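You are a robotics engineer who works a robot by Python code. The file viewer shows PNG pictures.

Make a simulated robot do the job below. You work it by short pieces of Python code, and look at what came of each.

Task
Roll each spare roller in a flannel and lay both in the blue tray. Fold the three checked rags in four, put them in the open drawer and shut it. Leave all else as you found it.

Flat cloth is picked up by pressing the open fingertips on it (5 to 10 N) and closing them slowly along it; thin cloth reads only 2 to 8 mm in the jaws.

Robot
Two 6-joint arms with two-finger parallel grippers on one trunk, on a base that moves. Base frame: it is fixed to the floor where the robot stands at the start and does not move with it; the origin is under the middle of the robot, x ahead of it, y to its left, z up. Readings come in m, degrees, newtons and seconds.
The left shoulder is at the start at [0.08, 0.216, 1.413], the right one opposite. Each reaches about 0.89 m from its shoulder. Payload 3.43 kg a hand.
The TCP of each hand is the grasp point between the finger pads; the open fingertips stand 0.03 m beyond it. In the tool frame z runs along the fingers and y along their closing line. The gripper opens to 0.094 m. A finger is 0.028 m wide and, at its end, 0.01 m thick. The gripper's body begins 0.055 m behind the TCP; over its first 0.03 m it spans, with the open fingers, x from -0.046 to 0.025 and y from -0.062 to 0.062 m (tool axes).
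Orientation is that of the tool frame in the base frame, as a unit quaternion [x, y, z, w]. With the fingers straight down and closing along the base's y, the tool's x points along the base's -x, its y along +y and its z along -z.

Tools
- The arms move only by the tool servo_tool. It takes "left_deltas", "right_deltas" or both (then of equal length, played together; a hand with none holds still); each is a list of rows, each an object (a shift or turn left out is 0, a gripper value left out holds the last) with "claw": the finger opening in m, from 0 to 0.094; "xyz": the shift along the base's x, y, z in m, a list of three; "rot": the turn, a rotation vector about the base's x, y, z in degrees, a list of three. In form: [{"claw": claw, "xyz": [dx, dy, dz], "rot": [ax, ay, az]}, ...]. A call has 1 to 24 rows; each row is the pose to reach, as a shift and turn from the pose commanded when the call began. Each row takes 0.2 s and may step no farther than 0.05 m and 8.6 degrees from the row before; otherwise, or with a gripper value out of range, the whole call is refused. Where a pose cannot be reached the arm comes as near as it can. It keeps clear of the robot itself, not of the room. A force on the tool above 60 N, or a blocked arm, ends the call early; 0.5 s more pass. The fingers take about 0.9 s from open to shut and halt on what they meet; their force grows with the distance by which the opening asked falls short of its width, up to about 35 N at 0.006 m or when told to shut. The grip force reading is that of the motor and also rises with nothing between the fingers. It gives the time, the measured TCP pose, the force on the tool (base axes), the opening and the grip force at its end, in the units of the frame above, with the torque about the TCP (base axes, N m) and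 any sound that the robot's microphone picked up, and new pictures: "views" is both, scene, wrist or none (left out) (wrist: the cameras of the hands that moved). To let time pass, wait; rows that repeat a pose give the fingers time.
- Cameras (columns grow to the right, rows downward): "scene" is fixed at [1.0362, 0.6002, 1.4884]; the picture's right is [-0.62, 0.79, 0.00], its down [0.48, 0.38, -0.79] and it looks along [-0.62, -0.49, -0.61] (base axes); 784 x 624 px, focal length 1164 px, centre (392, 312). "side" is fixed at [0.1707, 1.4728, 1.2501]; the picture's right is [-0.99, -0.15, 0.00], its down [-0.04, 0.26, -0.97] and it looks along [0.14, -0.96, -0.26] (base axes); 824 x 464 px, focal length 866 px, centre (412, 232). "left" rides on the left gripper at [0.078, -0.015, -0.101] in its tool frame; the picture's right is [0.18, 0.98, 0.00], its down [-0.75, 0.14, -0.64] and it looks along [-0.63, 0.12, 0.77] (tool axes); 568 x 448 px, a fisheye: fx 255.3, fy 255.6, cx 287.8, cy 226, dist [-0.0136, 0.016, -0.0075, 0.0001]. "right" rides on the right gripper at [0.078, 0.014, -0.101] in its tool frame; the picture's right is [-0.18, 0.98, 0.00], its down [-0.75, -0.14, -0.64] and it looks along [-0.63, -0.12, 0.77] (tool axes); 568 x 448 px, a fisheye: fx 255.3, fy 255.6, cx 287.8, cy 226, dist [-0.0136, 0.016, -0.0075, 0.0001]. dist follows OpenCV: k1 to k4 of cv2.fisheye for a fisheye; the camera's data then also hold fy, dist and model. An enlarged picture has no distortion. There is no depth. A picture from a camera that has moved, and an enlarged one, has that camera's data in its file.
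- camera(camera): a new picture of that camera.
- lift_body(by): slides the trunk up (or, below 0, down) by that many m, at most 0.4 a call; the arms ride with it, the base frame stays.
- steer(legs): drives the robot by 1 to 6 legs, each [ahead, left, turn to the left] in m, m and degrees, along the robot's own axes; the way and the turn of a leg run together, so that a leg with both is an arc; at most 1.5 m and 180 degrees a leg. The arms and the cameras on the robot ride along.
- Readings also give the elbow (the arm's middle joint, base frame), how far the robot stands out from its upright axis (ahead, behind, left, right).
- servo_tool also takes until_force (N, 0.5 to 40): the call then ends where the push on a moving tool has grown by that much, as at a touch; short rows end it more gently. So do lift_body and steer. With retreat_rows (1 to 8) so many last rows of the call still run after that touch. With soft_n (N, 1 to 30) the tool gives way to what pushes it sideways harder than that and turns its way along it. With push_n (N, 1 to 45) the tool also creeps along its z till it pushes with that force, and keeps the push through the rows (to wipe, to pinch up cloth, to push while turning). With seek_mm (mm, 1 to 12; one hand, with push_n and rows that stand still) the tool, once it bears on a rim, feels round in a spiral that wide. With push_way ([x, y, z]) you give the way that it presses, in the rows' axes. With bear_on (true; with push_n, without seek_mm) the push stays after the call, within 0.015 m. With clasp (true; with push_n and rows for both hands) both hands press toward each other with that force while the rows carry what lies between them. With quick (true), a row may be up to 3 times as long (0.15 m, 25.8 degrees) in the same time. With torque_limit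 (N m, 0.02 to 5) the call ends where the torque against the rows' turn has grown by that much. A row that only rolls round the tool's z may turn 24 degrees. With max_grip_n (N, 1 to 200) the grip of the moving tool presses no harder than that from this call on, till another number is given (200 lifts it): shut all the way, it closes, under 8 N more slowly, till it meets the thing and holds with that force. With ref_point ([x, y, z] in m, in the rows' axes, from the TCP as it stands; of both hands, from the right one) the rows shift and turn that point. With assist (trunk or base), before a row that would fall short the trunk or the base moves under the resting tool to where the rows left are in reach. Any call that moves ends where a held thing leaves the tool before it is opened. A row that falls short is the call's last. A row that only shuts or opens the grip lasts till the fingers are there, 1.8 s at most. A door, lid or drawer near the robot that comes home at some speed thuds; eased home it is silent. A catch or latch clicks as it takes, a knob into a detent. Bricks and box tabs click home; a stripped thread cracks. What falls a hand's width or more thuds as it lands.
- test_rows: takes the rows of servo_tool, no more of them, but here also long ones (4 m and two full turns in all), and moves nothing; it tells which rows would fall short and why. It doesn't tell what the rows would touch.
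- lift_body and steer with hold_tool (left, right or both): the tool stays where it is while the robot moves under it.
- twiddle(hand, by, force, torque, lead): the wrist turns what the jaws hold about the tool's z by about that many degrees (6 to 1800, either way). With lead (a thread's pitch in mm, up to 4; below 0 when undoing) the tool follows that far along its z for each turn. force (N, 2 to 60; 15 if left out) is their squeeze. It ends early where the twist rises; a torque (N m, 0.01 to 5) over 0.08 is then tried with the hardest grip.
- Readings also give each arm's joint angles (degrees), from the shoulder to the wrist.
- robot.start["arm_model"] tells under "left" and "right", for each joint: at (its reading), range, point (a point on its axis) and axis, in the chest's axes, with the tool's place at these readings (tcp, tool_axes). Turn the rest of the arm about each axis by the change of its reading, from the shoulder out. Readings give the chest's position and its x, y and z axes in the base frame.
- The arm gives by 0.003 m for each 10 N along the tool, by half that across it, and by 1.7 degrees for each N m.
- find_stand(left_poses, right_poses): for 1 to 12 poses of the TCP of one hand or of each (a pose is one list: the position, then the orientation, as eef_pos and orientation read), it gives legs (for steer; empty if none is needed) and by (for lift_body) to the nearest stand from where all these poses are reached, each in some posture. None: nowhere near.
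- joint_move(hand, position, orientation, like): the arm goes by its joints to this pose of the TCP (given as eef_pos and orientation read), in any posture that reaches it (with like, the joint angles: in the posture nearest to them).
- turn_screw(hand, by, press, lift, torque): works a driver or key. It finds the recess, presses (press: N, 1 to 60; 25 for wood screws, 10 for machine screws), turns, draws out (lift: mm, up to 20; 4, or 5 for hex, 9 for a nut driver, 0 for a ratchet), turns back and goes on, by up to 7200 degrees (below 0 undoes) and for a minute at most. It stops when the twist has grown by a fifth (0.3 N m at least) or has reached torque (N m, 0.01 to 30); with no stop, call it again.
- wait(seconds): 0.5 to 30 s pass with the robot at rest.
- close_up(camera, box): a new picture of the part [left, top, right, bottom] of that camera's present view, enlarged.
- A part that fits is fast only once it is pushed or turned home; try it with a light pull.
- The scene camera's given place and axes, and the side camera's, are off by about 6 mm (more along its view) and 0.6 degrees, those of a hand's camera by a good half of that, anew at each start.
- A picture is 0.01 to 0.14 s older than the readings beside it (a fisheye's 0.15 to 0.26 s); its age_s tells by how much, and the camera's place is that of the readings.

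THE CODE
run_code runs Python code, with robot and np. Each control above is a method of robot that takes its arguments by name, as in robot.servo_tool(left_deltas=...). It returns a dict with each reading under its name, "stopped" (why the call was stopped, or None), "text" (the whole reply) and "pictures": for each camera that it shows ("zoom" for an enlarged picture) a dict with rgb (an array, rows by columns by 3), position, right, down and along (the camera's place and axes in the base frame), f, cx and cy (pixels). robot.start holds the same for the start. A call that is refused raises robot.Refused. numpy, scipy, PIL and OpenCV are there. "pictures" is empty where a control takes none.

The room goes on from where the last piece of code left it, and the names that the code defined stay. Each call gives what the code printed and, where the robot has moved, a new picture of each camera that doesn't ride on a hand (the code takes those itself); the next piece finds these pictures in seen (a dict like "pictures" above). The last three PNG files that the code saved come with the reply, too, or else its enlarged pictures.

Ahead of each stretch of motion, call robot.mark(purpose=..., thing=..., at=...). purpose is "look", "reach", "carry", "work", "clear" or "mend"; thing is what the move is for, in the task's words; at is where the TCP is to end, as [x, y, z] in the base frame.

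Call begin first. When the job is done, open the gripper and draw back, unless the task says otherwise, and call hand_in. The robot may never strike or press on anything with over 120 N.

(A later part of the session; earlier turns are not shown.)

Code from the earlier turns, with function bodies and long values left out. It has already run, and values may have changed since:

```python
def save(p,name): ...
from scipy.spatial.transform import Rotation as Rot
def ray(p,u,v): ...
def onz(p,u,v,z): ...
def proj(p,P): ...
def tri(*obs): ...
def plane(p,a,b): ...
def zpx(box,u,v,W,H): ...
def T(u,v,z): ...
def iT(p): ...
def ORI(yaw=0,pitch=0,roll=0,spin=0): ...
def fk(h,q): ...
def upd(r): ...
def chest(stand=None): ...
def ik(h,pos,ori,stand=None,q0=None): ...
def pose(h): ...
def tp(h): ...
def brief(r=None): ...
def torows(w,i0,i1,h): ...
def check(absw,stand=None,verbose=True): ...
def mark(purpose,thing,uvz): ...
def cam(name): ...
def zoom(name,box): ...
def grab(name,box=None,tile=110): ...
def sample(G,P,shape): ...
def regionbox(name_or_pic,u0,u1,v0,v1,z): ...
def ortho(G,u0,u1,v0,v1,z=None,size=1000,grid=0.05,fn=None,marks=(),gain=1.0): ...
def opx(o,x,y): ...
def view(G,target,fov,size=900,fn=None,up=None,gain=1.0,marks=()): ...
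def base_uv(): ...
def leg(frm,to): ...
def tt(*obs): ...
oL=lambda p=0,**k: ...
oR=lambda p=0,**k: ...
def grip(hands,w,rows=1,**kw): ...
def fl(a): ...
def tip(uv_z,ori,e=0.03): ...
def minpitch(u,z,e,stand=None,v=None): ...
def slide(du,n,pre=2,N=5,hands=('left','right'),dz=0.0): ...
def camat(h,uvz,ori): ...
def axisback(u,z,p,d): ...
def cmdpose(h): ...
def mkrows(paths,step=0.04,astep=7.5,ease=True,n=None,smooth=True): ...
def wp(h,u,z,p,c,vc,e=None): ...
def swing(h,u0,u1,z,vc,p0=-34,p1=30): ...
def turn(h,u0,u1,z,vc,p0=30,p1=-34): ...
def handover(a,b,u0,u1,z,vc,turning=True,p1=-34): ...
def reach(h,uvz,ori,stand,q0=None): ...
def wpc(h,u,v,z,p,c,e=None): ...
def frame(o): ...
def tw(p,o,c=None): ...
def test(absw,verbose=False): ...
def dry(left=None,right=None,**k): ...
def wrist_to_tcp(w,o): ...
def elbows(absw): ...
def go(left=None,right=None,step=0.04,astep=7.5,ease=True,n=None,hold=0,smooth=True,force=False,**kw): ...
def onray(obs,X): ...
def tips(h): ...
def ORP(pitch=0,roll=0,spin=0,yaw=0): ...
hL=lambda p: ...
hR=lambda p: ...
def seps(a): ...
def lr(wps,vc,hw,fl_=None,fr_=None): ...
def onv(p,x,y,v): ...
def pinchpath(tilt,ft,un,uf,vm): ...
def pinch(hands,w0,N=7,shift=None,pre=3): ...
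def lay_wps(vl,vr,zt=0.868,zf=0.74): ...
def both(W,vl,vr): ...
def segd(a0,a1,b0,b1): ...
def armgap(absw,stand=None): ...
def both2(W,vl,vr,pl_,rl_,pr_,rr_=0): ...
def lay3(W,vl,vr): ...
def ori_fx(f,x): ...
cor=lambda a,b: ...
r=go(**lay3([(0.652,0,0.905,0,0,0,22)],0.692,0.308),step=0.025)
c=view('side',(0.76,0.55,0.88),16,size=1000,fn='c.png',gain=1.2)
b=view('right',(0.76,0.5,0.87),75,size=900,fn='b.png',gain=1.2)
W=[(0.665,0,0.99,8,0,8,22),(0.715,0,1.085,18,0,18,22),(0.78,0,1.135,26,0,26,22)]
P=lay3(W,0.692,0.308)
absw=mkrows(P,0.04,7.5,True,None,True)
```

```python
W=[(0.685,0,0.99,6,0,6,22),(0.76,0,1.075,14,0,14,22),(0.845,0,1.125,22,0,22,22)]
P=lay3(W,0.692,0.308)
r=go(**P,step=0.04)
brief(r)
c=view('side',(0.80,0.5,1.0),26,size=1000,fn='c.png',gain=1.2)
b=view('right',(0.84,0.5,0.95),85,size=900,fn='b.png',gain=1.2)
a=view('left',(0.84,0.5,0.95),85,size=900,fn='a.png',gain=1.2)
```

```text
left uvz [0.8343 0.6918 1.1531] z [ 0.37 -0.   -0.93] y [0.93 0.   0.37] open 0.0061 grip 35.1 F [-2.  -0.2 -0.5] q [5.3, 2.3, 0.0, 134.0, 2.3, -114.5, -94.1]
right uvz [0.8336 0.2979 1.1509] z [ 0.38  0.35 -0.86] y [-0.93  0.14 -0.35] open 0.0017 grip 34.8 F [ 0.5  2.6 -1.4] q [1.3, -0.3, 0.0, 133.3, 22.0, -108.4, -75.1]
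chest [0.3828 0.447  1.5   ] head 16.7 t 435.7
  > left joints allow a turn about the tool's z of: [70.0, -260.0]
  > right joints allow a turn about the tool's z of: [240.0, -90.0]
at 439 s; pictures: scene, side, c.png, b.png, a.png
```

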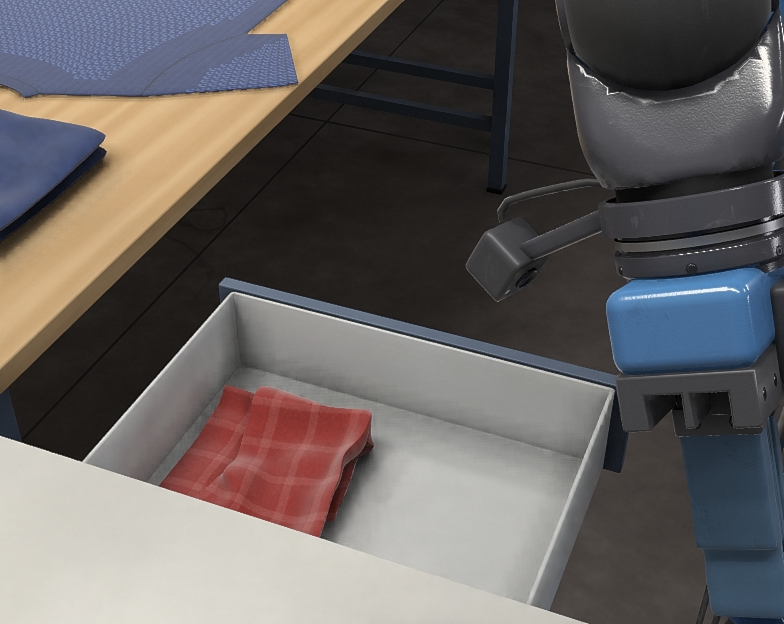

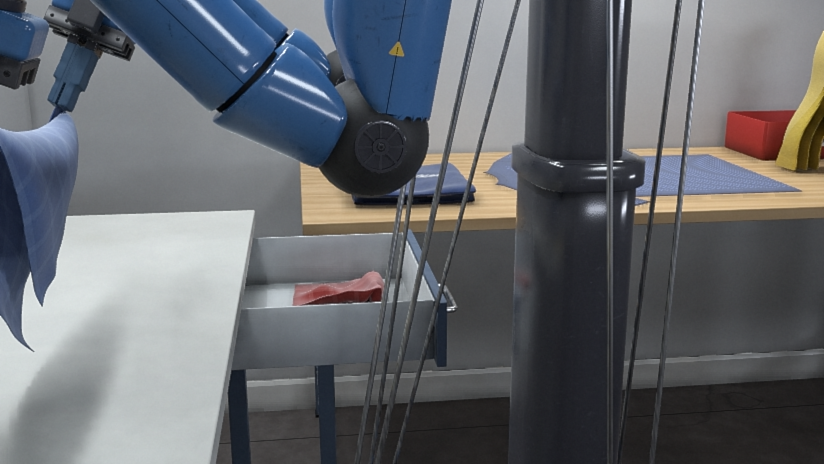

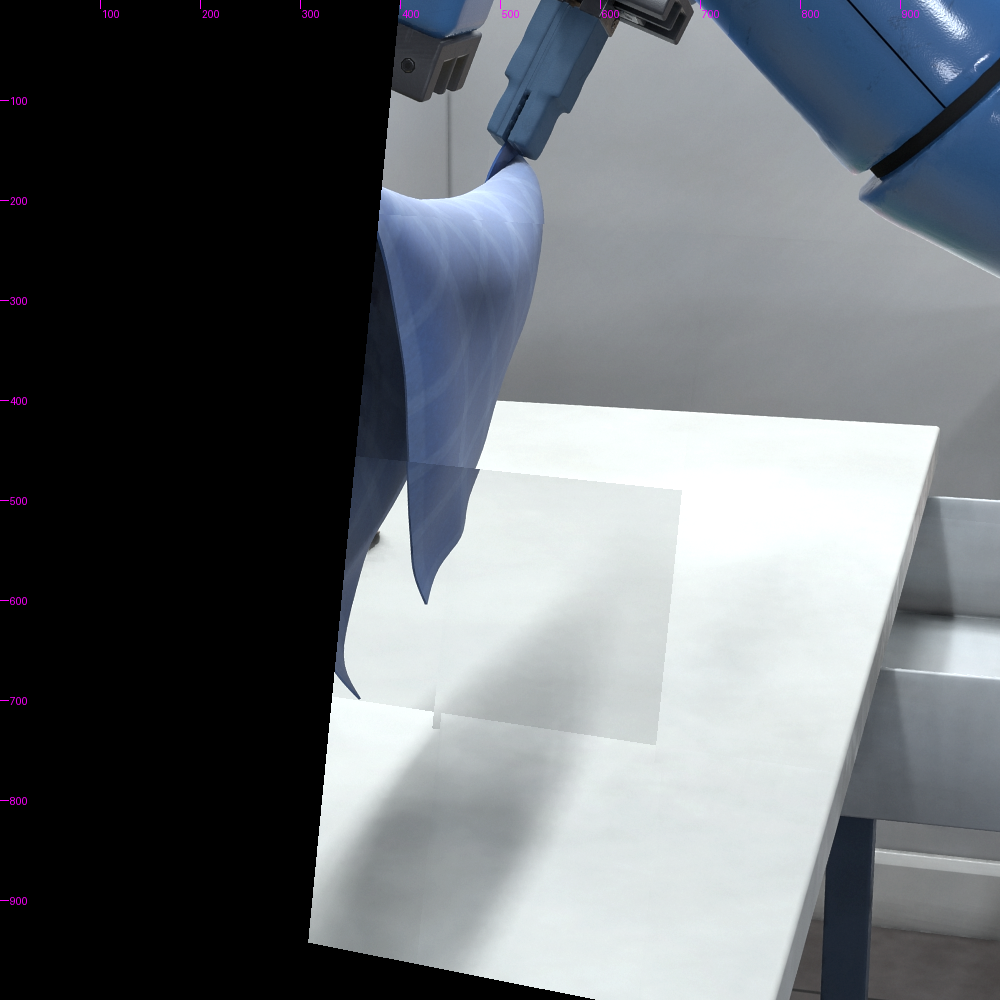

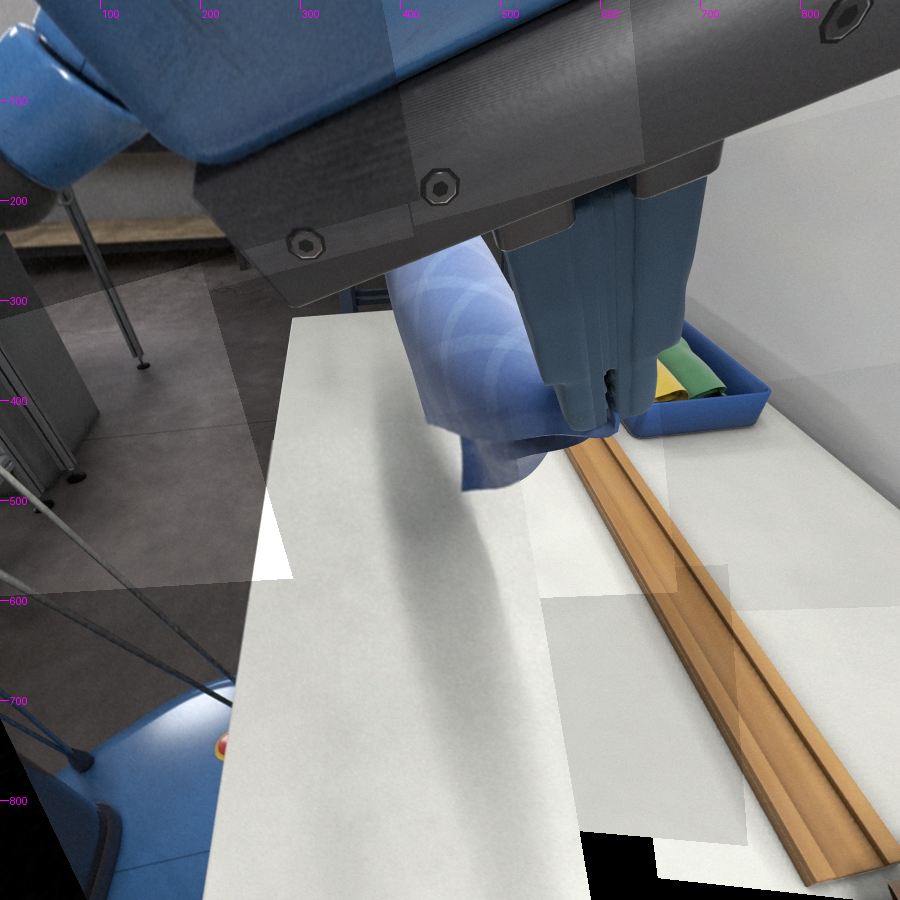

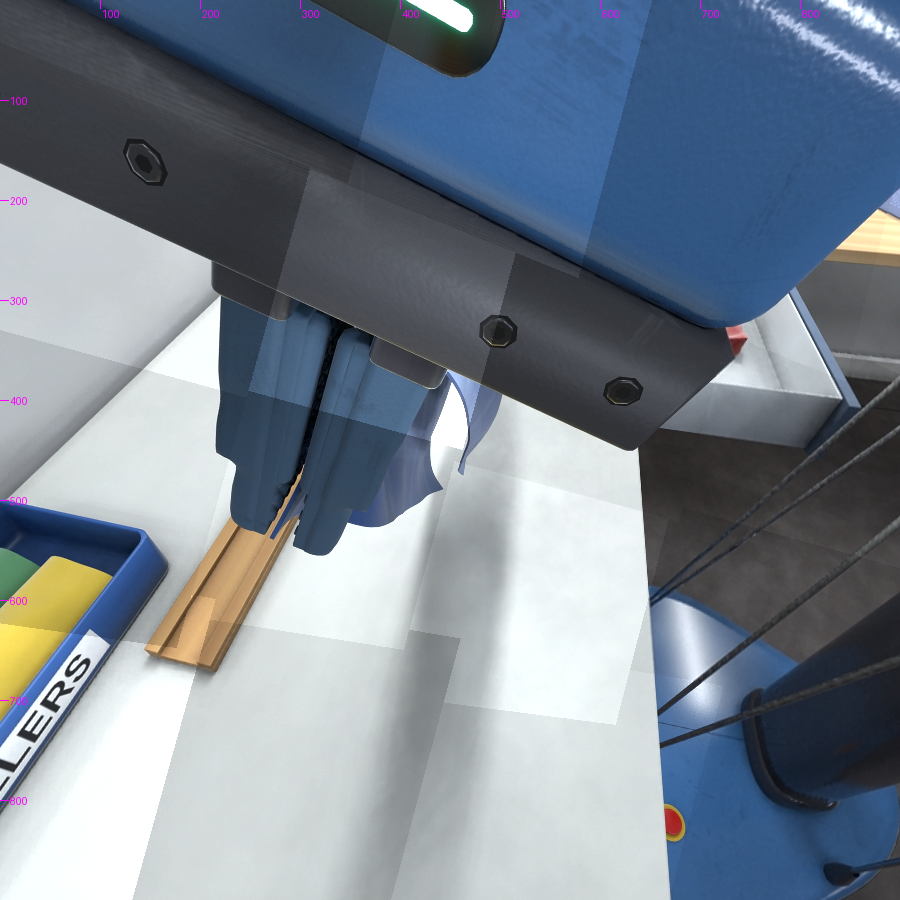

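```python
print('F',tt((c,360,698),(b,462,491),(a,442,489)))
print('B',tt((c,427,603),(b,427,423),(a,463,473)))
```

```text
F (array([0.8537, 0.5032, 0.9021]), array([0.0102, 0.0036, 0.0071]))
B (array([0.8246, 0.5288, 0.9594]), array([0.0012, 0.001 , 0.0014]))
at 439 s; pictures: none, as the robot has not moved
```

```python
W=[(0.97,0,1.125,27,0,27,22),(1.055,0,1.108,30,0,30,22),(1.065,0,1.082,30,0,30,22),(0.97,0,1.072,25,0,25,22),(0.90,0,1.047,20,0,20,22),(0.82,0,1.0,15,0,15,22),(0.75,0,0.945,10,0,10,22),(0.70,0,0.892,6,0,6,22)]
P=lay3(W,0.692,0.308)
absw=mkrows(P,0.03,7.5,True,None,True);print(test(absw)['text'],len(absw['left']))
mark('mend','blue checked rag',(0.70,0.5,0.92))
r=go(**P,step=0.03)
brief(r)
c=view('side',(0.80,0.55,0.88),16,size=1000,fn='c.png',gain=1.2)
b=view('right',(0.8,0.5,0.87),75,size=900,fn='b.png',gain=1.2)
a=view('left',(0.8,0.5,0.87),75,size=900,fn='a.png',gain=1.2)
```

```text
every row is in reach 24
left uvz [0.6965 0.692  0.9211] z [ 0.11  0.01 -0.99] y [ 0.99 -0.01  0.11] open 0.0061 grip 35.1 F [ 0.2 -1.1  1.2] q [7.1, -22.4, 0.0, 114.4, 0.4, -85.9, -97.7]
right uvz [0.6968 0.2968 0.9196] z [ 0.11  0.37 -0.92] y [-0.99  0.04 -0.1 ] open 0.0017 grip 35.4 F [ 1.3  0.3 -0.3] q [3.2, -22.6, 0.0, 111.7, 22.2, -84.1, -93.2]
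chest [0.3827 0.4471 1.5   ] head 16.7 t 444.0
  > left joints allow a turn about the tool's z of: [70.0, -270.0]
  > right joints allow a turn about the tool's z of: [260.0, -70.0]
at 444 s; pictures: scene, side, c.png, b.png, a.png
```

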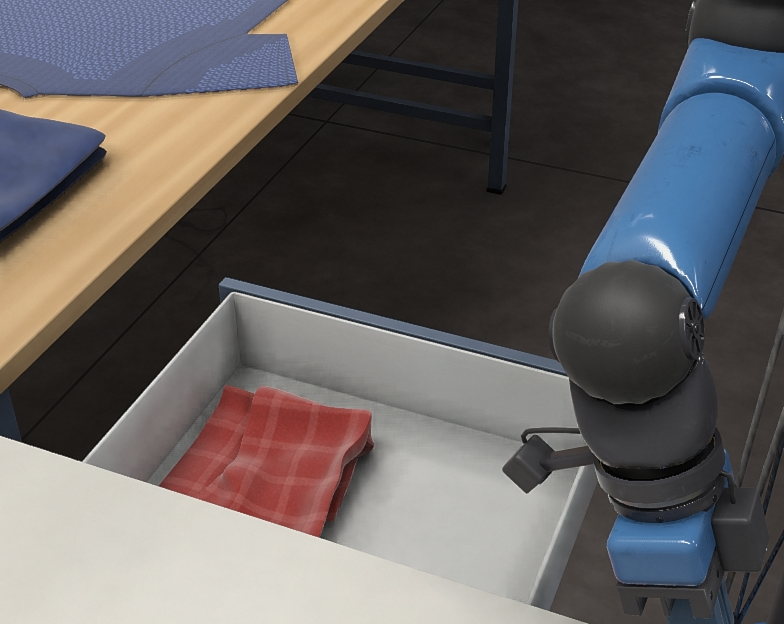

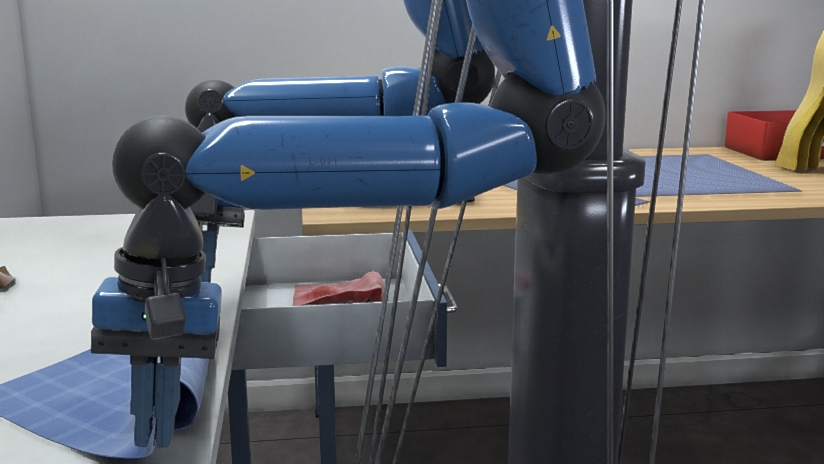

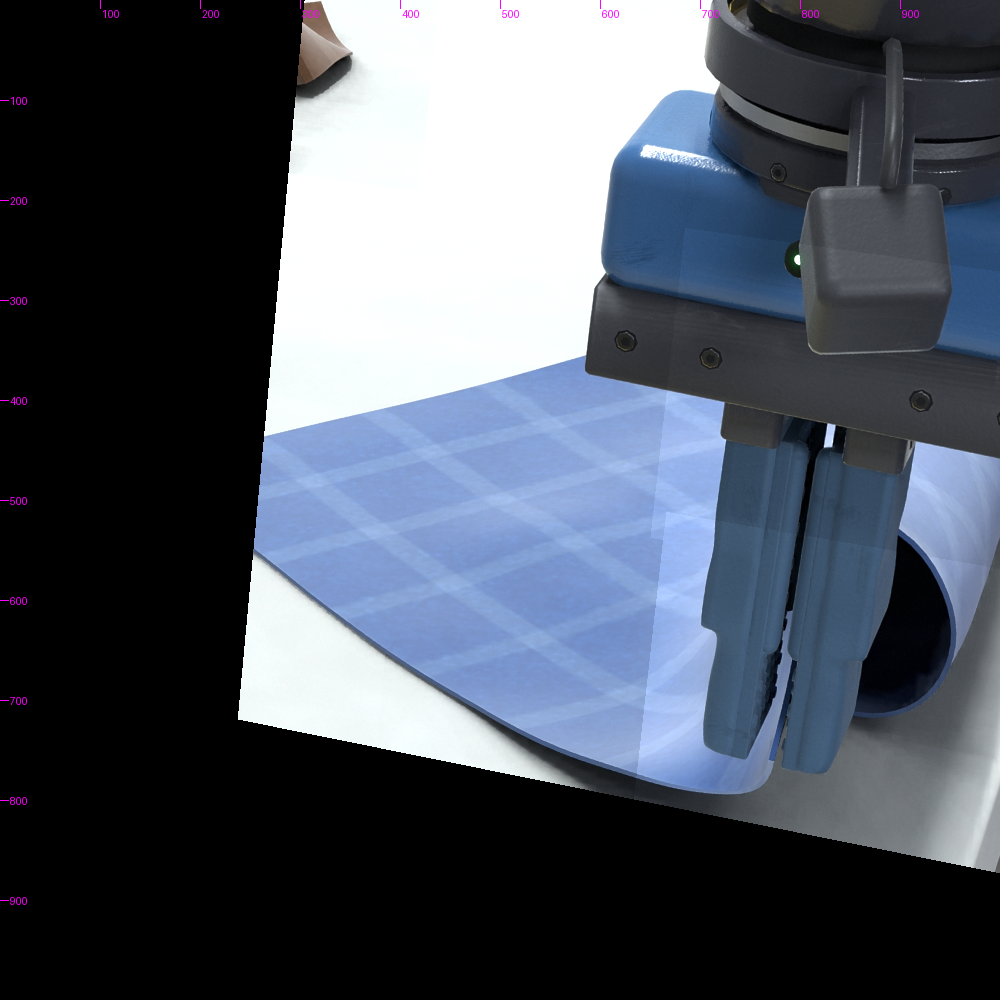

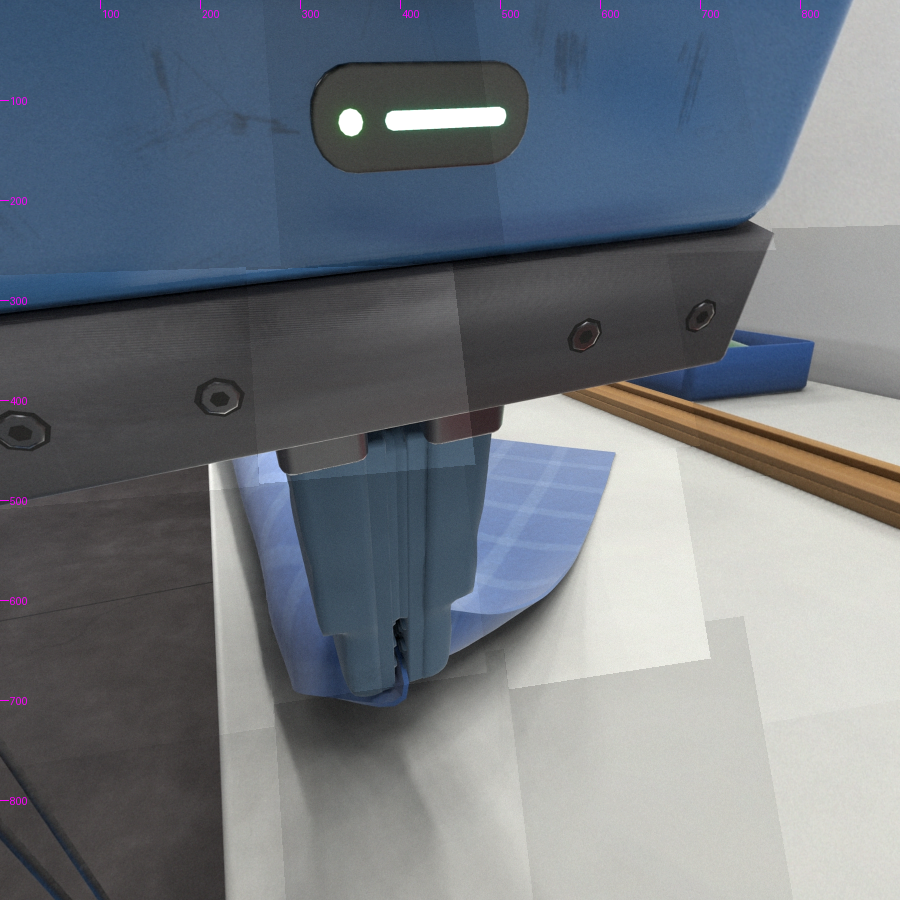

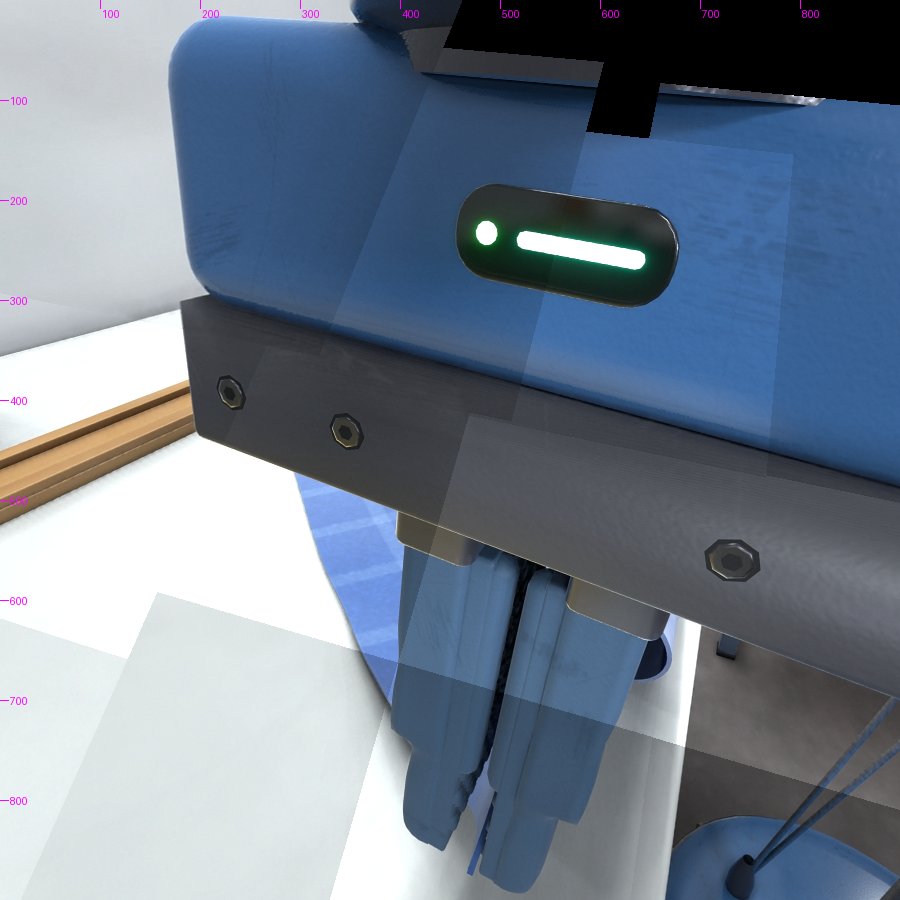

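```python
print('F right cam',iT(onz(b,616,452,0.853)))
p1=iT(onz(c,266,436,0.853));p2=iT(onz(c,480,383,0.853));p3=iT(onz(c,254,548,0.853));p4=iT(onz(c,400,655,0.853))
print(p1,p2,p3,p4)
def isect(p1,p2,p3,p4):
    A=np.array([p2[:2]-p1[:2],p3[:2]-p4[:2]]).T;s=np.linalg.solve(A,p3[:2]-p1[:2]);return p1[:2]+s[0]*(p2[:2]-p1[:2])
print(isect(p1,p2,p3,p4),np.degrees(np.arctan2(*(p1-p2)[[1,0]])),np.degrees(np.arctan2(*(p3-p4)[[1,0]])))
print(np.degrees(np.arctan2(*(iT(onz(b,616,452,0.853))-iT(onz(b,585,535,0.853)))[[1,0]])))
```

```text
F right cam [0.924  0.4995 0.853 ]
[0.8944 0.4637 0.853 ] [0.8457 0.4071 0.853 ] [0.8719 0.5394 0.853 ] [0.8148 0.5918 0.853 ]
[0.9209 0.4945] 49.28897408404284 -42.51910985601169
46.60227622402484
at 444 s; pictures: none, as the robot has not moved
```

```python
Fp=np.array([0.921,0.496]);a1=np.radians(48.5);eD=-np.array([np.cos(a1),np.sin(a1)]);eA=np.array([-np.sin(a1),np.cos(a1)])
pc=Fp+0.018*eD+0.034*eA;print(pc)
oF=ORI(spin=-131.5)
mark('clear','blue checked rag',(0.70,0.70,0.95))
r=grip('left',0.036)
mark('reach','blue checked rag',(pc[0],pc[1],0.915))
r=go(left=[tw((0.705,0.705,0.93),ORI(pitch=5,spin=-95),0.036),tw((0.80,0.62,0.935),ORI(pitch=2,spin=-115),0.036),tw((pc[0],pc[1],0.885),oF,0.036)],step=0.04)
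brief(r)
o=ortho('left',0.8,1.0,0.4,0.62,z=0.853,fn='a.png',grid=0.02,marks=[Fp,pc])
c=view('side',(0.78,0.55,0.88),18,size=900,fn='c.png',gain=1.2)
```

```text
[0.8836 0.505 ]
left uvz [0.8832 0.5055 0.9152] z [-0.   -0.01 -1.  ] y [ 0.75 -0.66  0.  ] open 0.0362 grip 0.1 F [-0.5 -0.5 -0.8] q [-20.7, 15.6, 0.0, 73.8, 0.3, -89.3, -110.9]
right uvz [0.6967 0.297  0.9195] z [ 0.11  0.37 -0.92] y [-0.99  0.04 -0.1 ] open 0.0017 grip 34.6 F [ 1.8  0.6 -0.4] q [3.2, -22.6, 0.0, 111.6, 22.2, -84.1, -93.3]
chest [0.3826 0.4474 1.5   ] head 16.7 t 447.4
  > left joints allow a turn about the tool's z of: [60.0, -280.0]
at 447 s; pictures: scene, side, a.png, c.png
```

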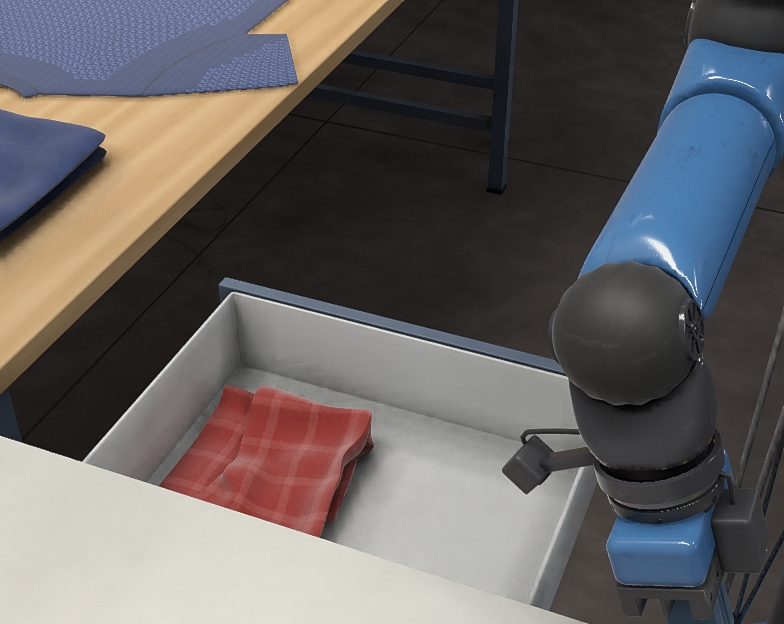

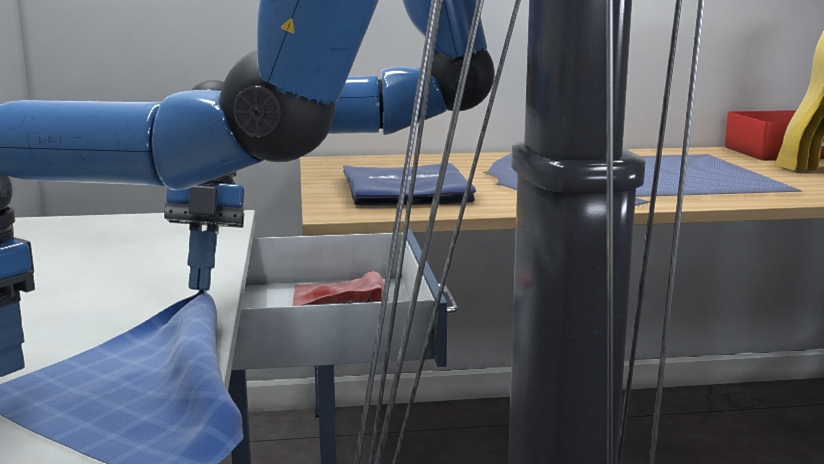

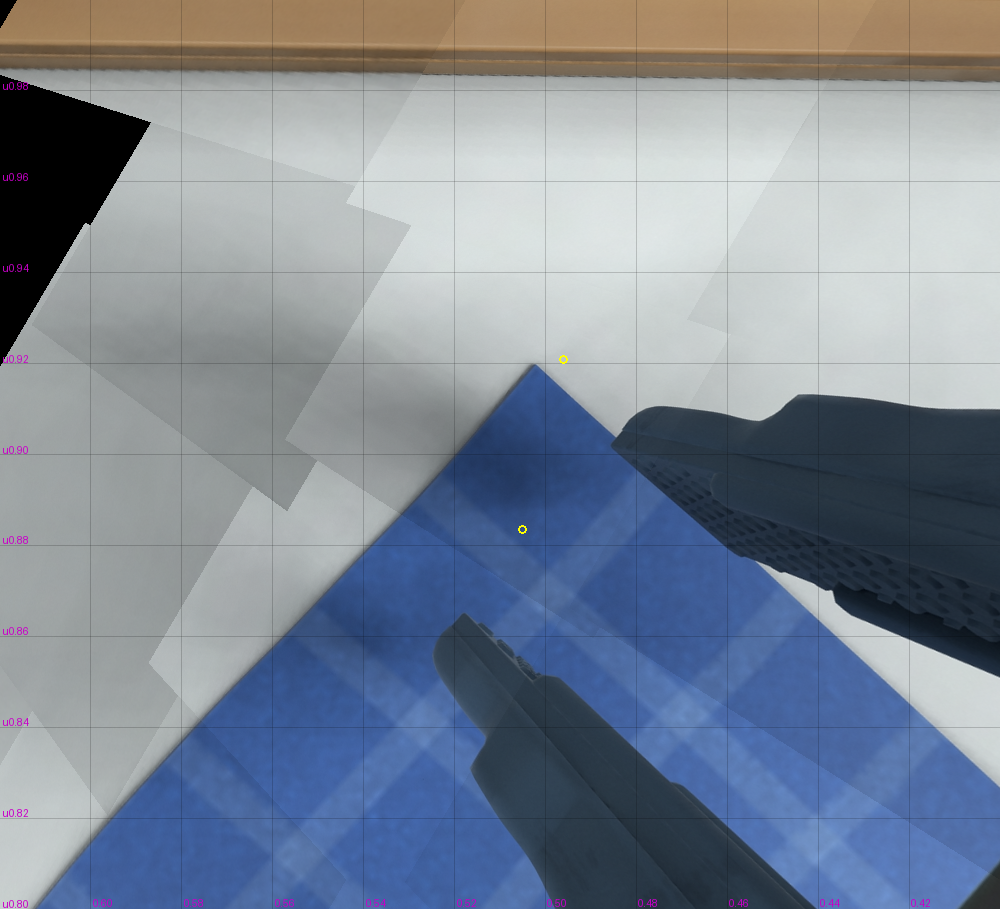

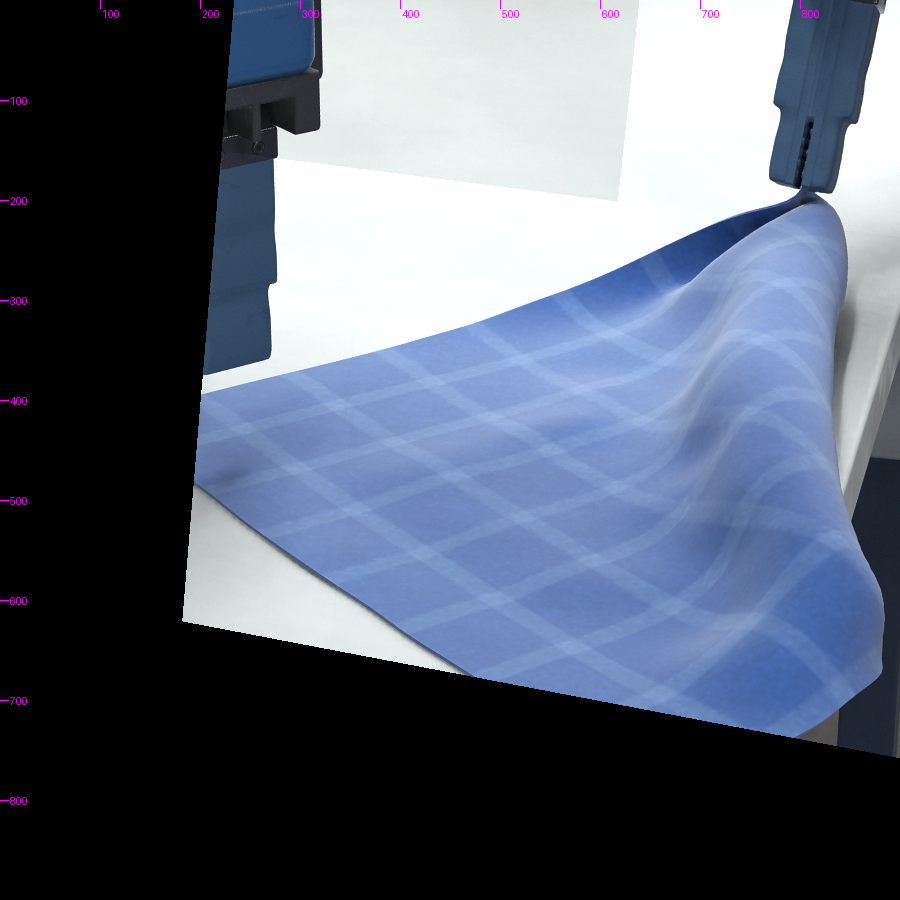

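```python
Fp=np.array([0.9198,0.5025]);a1=np.radians(47.5);eD=-np.array([np.cos(a1),np.sin(a1)]);eA=np.array([-np.sin(a1),np.cos(a1)])
pc=Fp+0.017*eD+0.033*eA;print(pc)
oF=ORI(spin=-132.5)
mark('reach','blue checked rag',(pc[0],pc[1],0.881))
r=go(left=[tw((pc[0],pc[1],0.855),oF,0.036)],step=0.02)
r=pinch(['left'],0.036)
brief(r)
a=view('left',(pc[0],pc[1],0.86),45,size=900,fn='a.png',gain=1.3)
b=view('right',(pc[0],pc[1],0.87),25,size=900,fn='b.png',gain=1.2)
```

```text
[0.884  0.5123]
left uvz [0.885  0.5114 0.8816] z [ 0.  0. -1.] y [ 0.74 -0.67  0.  ] open 0.0 grip 27.6 F [-3.4 -1.5  9.7] q [-20.0, 16.7, 0.0, 66.1, -0.1, -82.7, -112.8]
right uvz [0.6966 0.2967 0.9195] z [ 0.11  0.37 -0.92] y [-0.99  0.04 -0.1 ] open 0.0017 grip 34.9 F [ 1.9  0.3 -0.4] q [3.2, -22.6, 0.0, 111.6, 22.2, -84.1, -93.2]
chest [0.3824 0.4469 1.5   ] head 16.7 t 451.6
  > left joints allow a turn about the tool's z of: [60.0, -280.0]
at 452 s; pictures: scene, side, a.png, b.png
```

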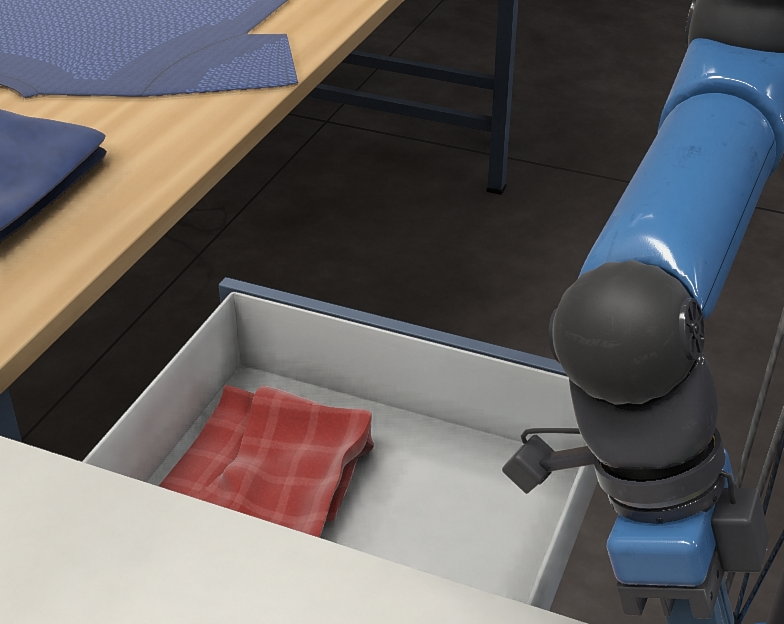

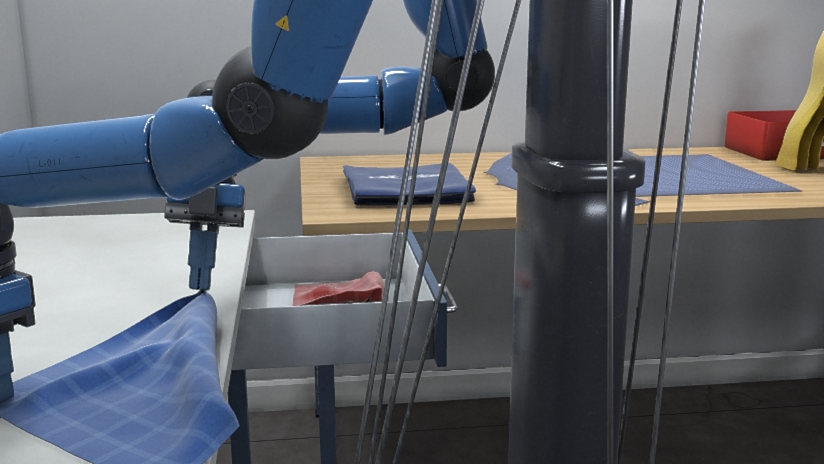

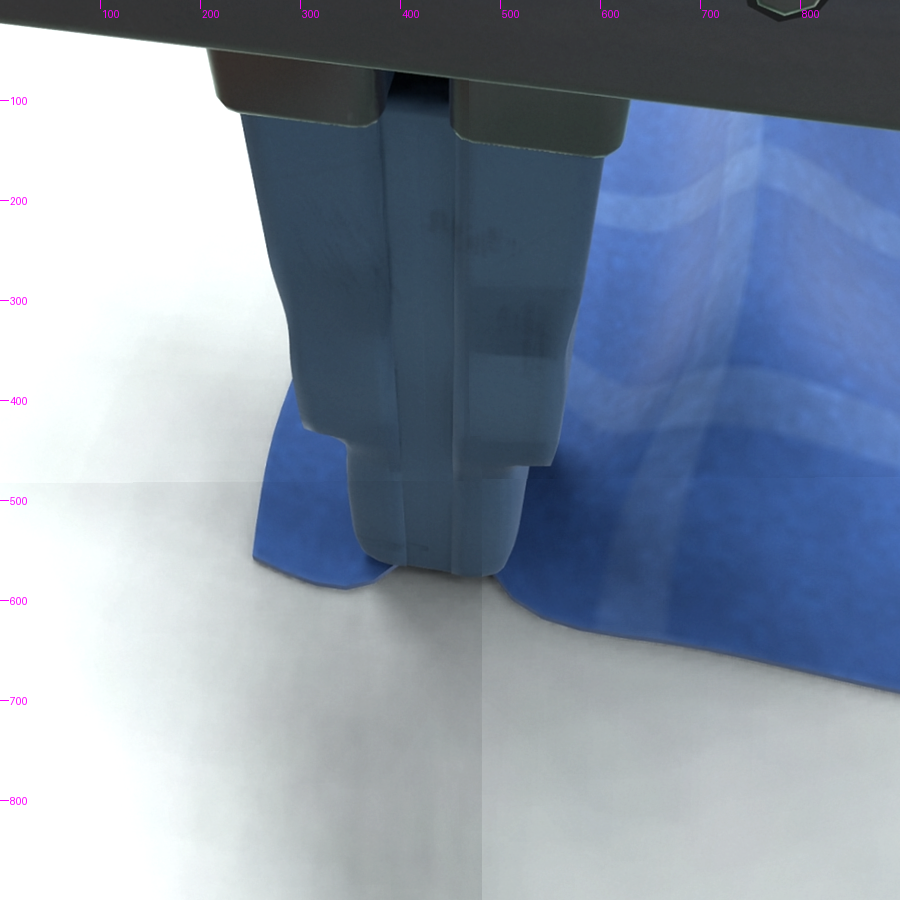

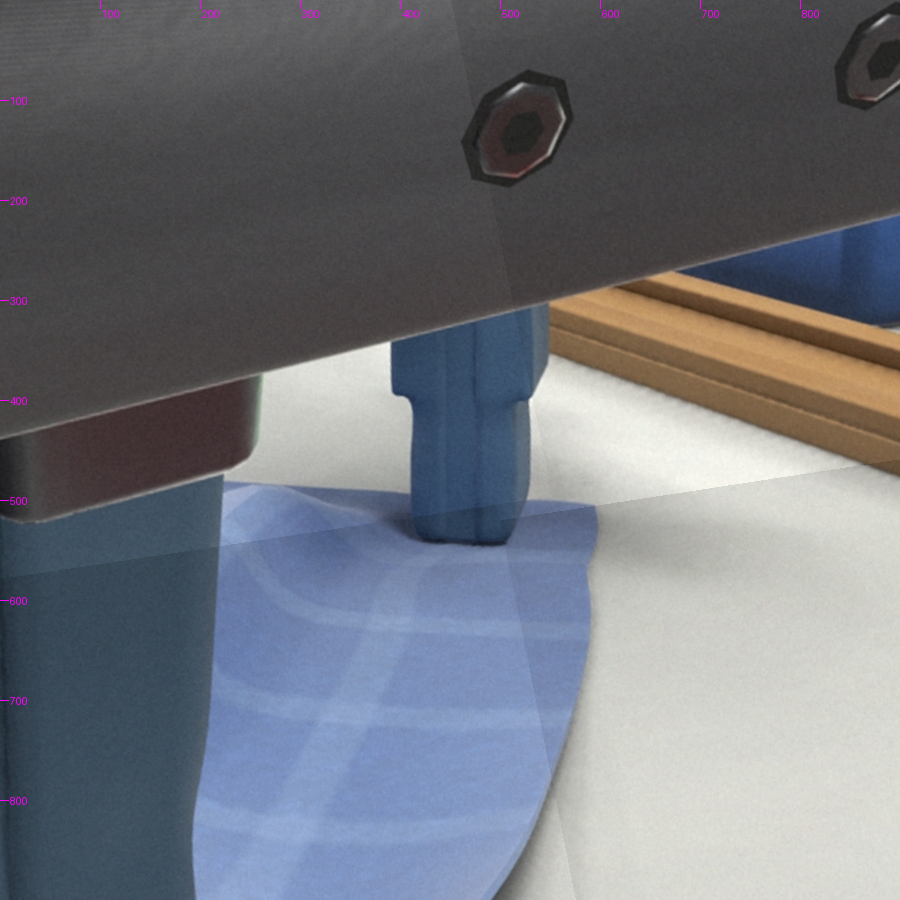

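```python
mark('carry','blue checked rag',(pc[0],pc[1],0.90))
r=go(left=[tw((pc[0],pc[1],0.872),oF,0.0)],step=0.02)
brief(r)
o=ortho('left',0.8,1.0,0.4,0.62,z=0.853,fn='a.png',grid=0.02,marks=[Fp,pc])
b=view('right',(pc[0],pc[1],0.87),25,size=900,fn='b.png',gain=1.2)
```

```text
left uvz [0.8825 0.5128 0.9022] z [-0.  0. -1.] y [ 0.74 -0.67 -0.  ] open 0.0 grip 27.6 F [-1.9 -0.7 -1.9] q [-20.0, 15.3, 0.0, 71.8, -0.1, -87.2, -112.8]
right uvz [0.6972 0.2968 0.9194] z [ 0.11  0.37 -0.92] y [-0.99  0.04 -0.1 ] open 0.0017 grip 35.8 F [ 2.1  0.2 -0.2] q [3.2, -22.6, 0.0, 111.6, 22.2, -84.1, -93.2]
chest [0.3833 0.447  1.4999] head 16.7 t 452.8
  > left joints allow a turn about the tool's z of: [60.0, -280.0]
at 453 s; pictures: scene, side, a.png, b.png
```

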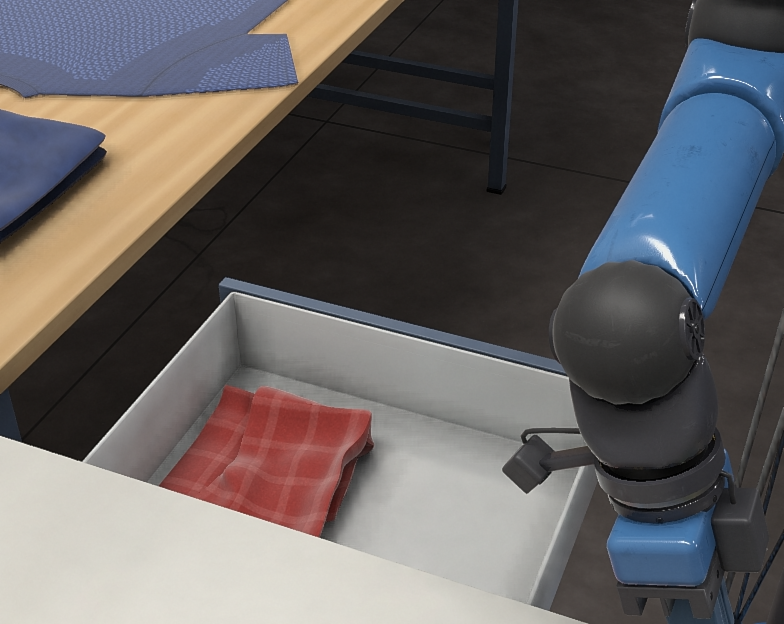

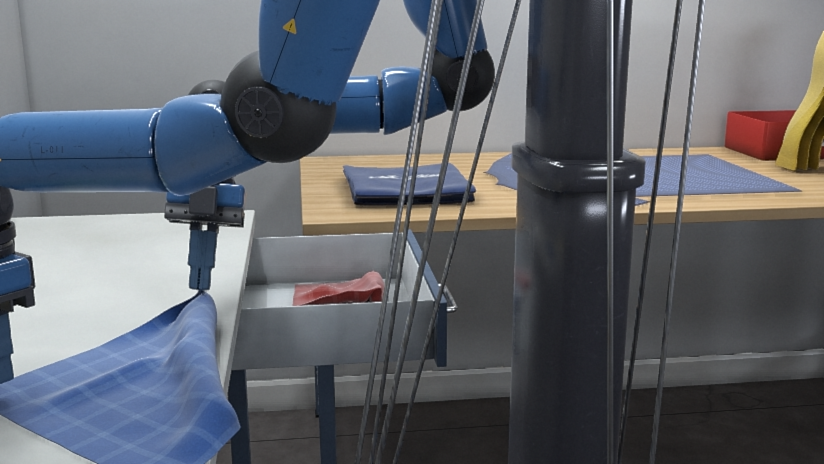

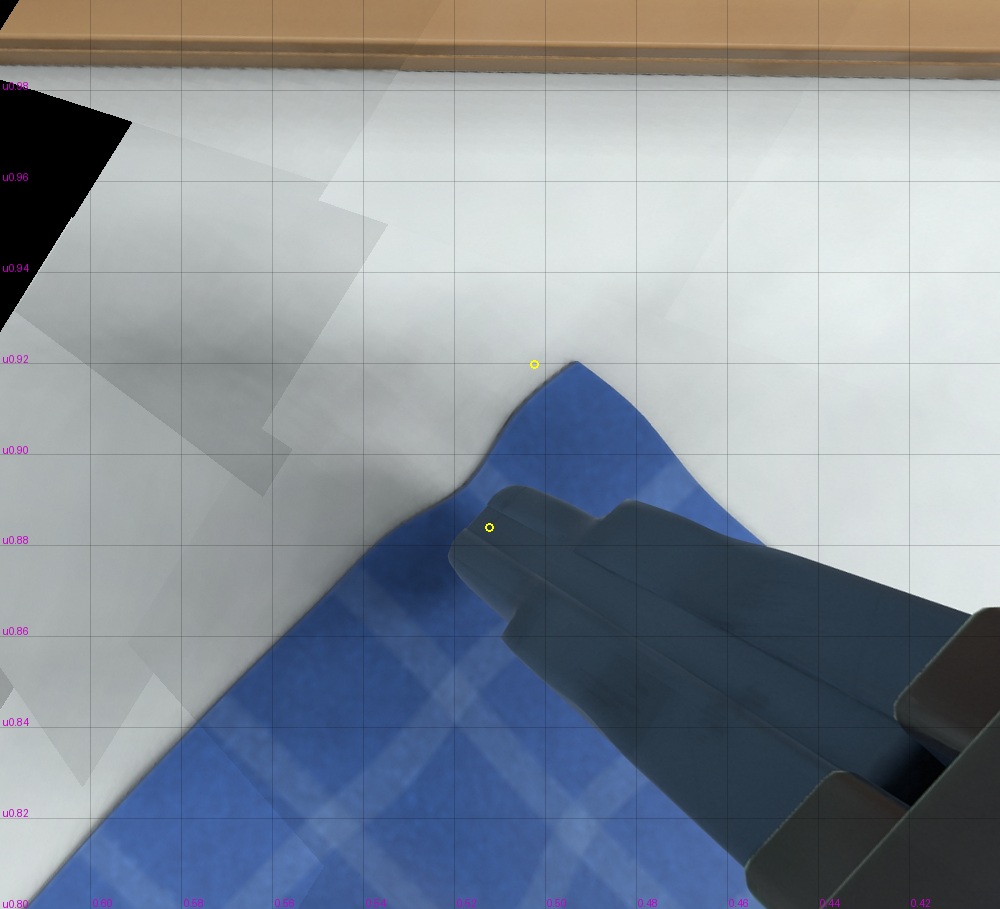

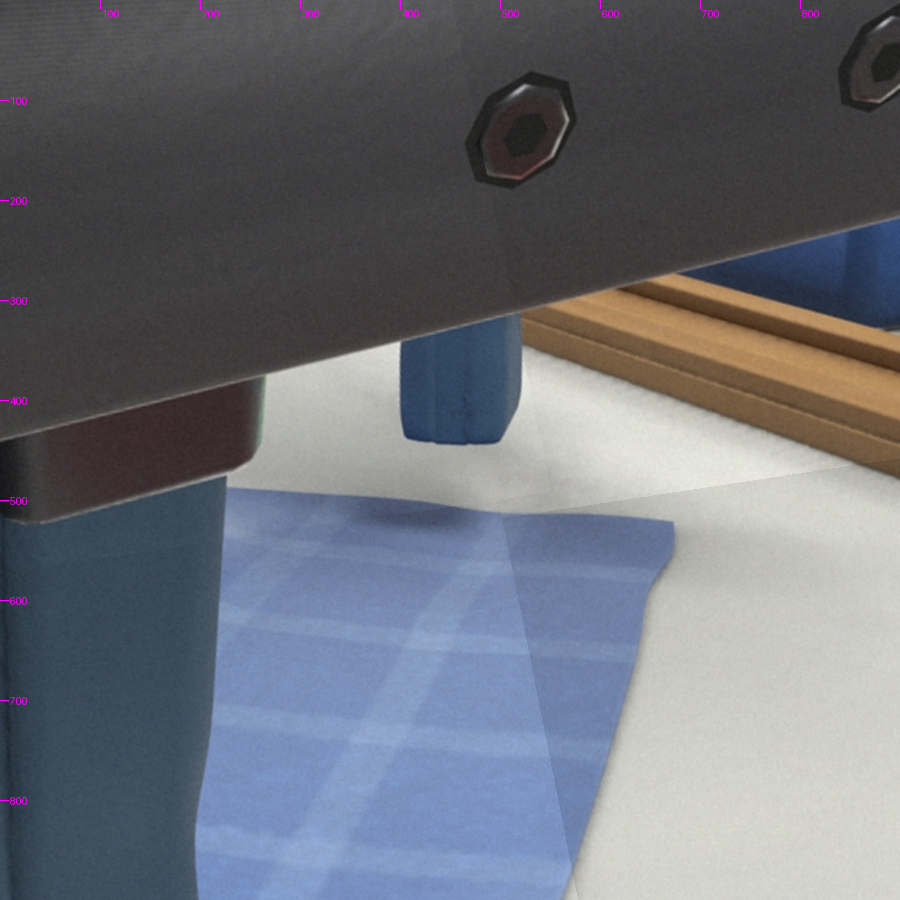

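```python
pc=np.array([0.8796,0.5066])
# lean so that the outer finger (toward -eA) is lower
ax=T(eD[0],eD[1],0)
for s in (1,-1):
    o_=Rot.from_rotvec(np.radians(1.0*s)*ax)*ORI(spin=-132.5);f_,y_=frame(o_)
    outer=-np.array([eA[0],eA[1],0]);yy=y_*np.sign(y_@outer)
    if yy[2]<0: oF=o_;print(s,yy)
mark('mend','blue checked rag',(pc[0],pc[1],0.881))
r=go(left=[tw((pc[0],pc[1],0.868),oF,0.038),tw((pc[0],pc[1],0.866),oF,0.038),tw((pc[0],pc[1],0.855),oF,0.038)],n=5)
r=pinch(['left'],0.038,N=8)
brief(r)
a=view('left',(pc[0],pc[1],0.86),45,size=900,fn='a.png',gain=1.3)
b=view('right',(pc[0],pc[1],0.87),25,size=900,fn='b.png',gain=1.2)
```

```text
-1 [ 0.7372 -0.6755 -0.0175]
left uvz [0.8816 0.5052 0.8817] z [-0.01  0.01 -1.  ] y [ 0.73 -0.68 -0.02] open 0.0 grip 11.8 F [ 1.4 -0.8  7.7] q [-21.0, 17.2, 0.0, 65.3, -0.3, -83.5, -111.9]
right uvz [0.6966 0.2967 0.9195] z [ 0.11  0.37 -0.92] y [-0.99  0.04 -0.1 ] open 0.0017 grip 35.0 F [ 1.7  1.  -0.9] q [3.2, -22.6, 0.0, 111.6, 22.2, -84.1, -93.2]
chest [0.3824 0.4469 1.5   ] head 16.7 t 462.1
  > left joints allow a turn about the tool's z of: [60.0, -280.0]
at 462 s; pictures: scene, side, a.png, b.png
```

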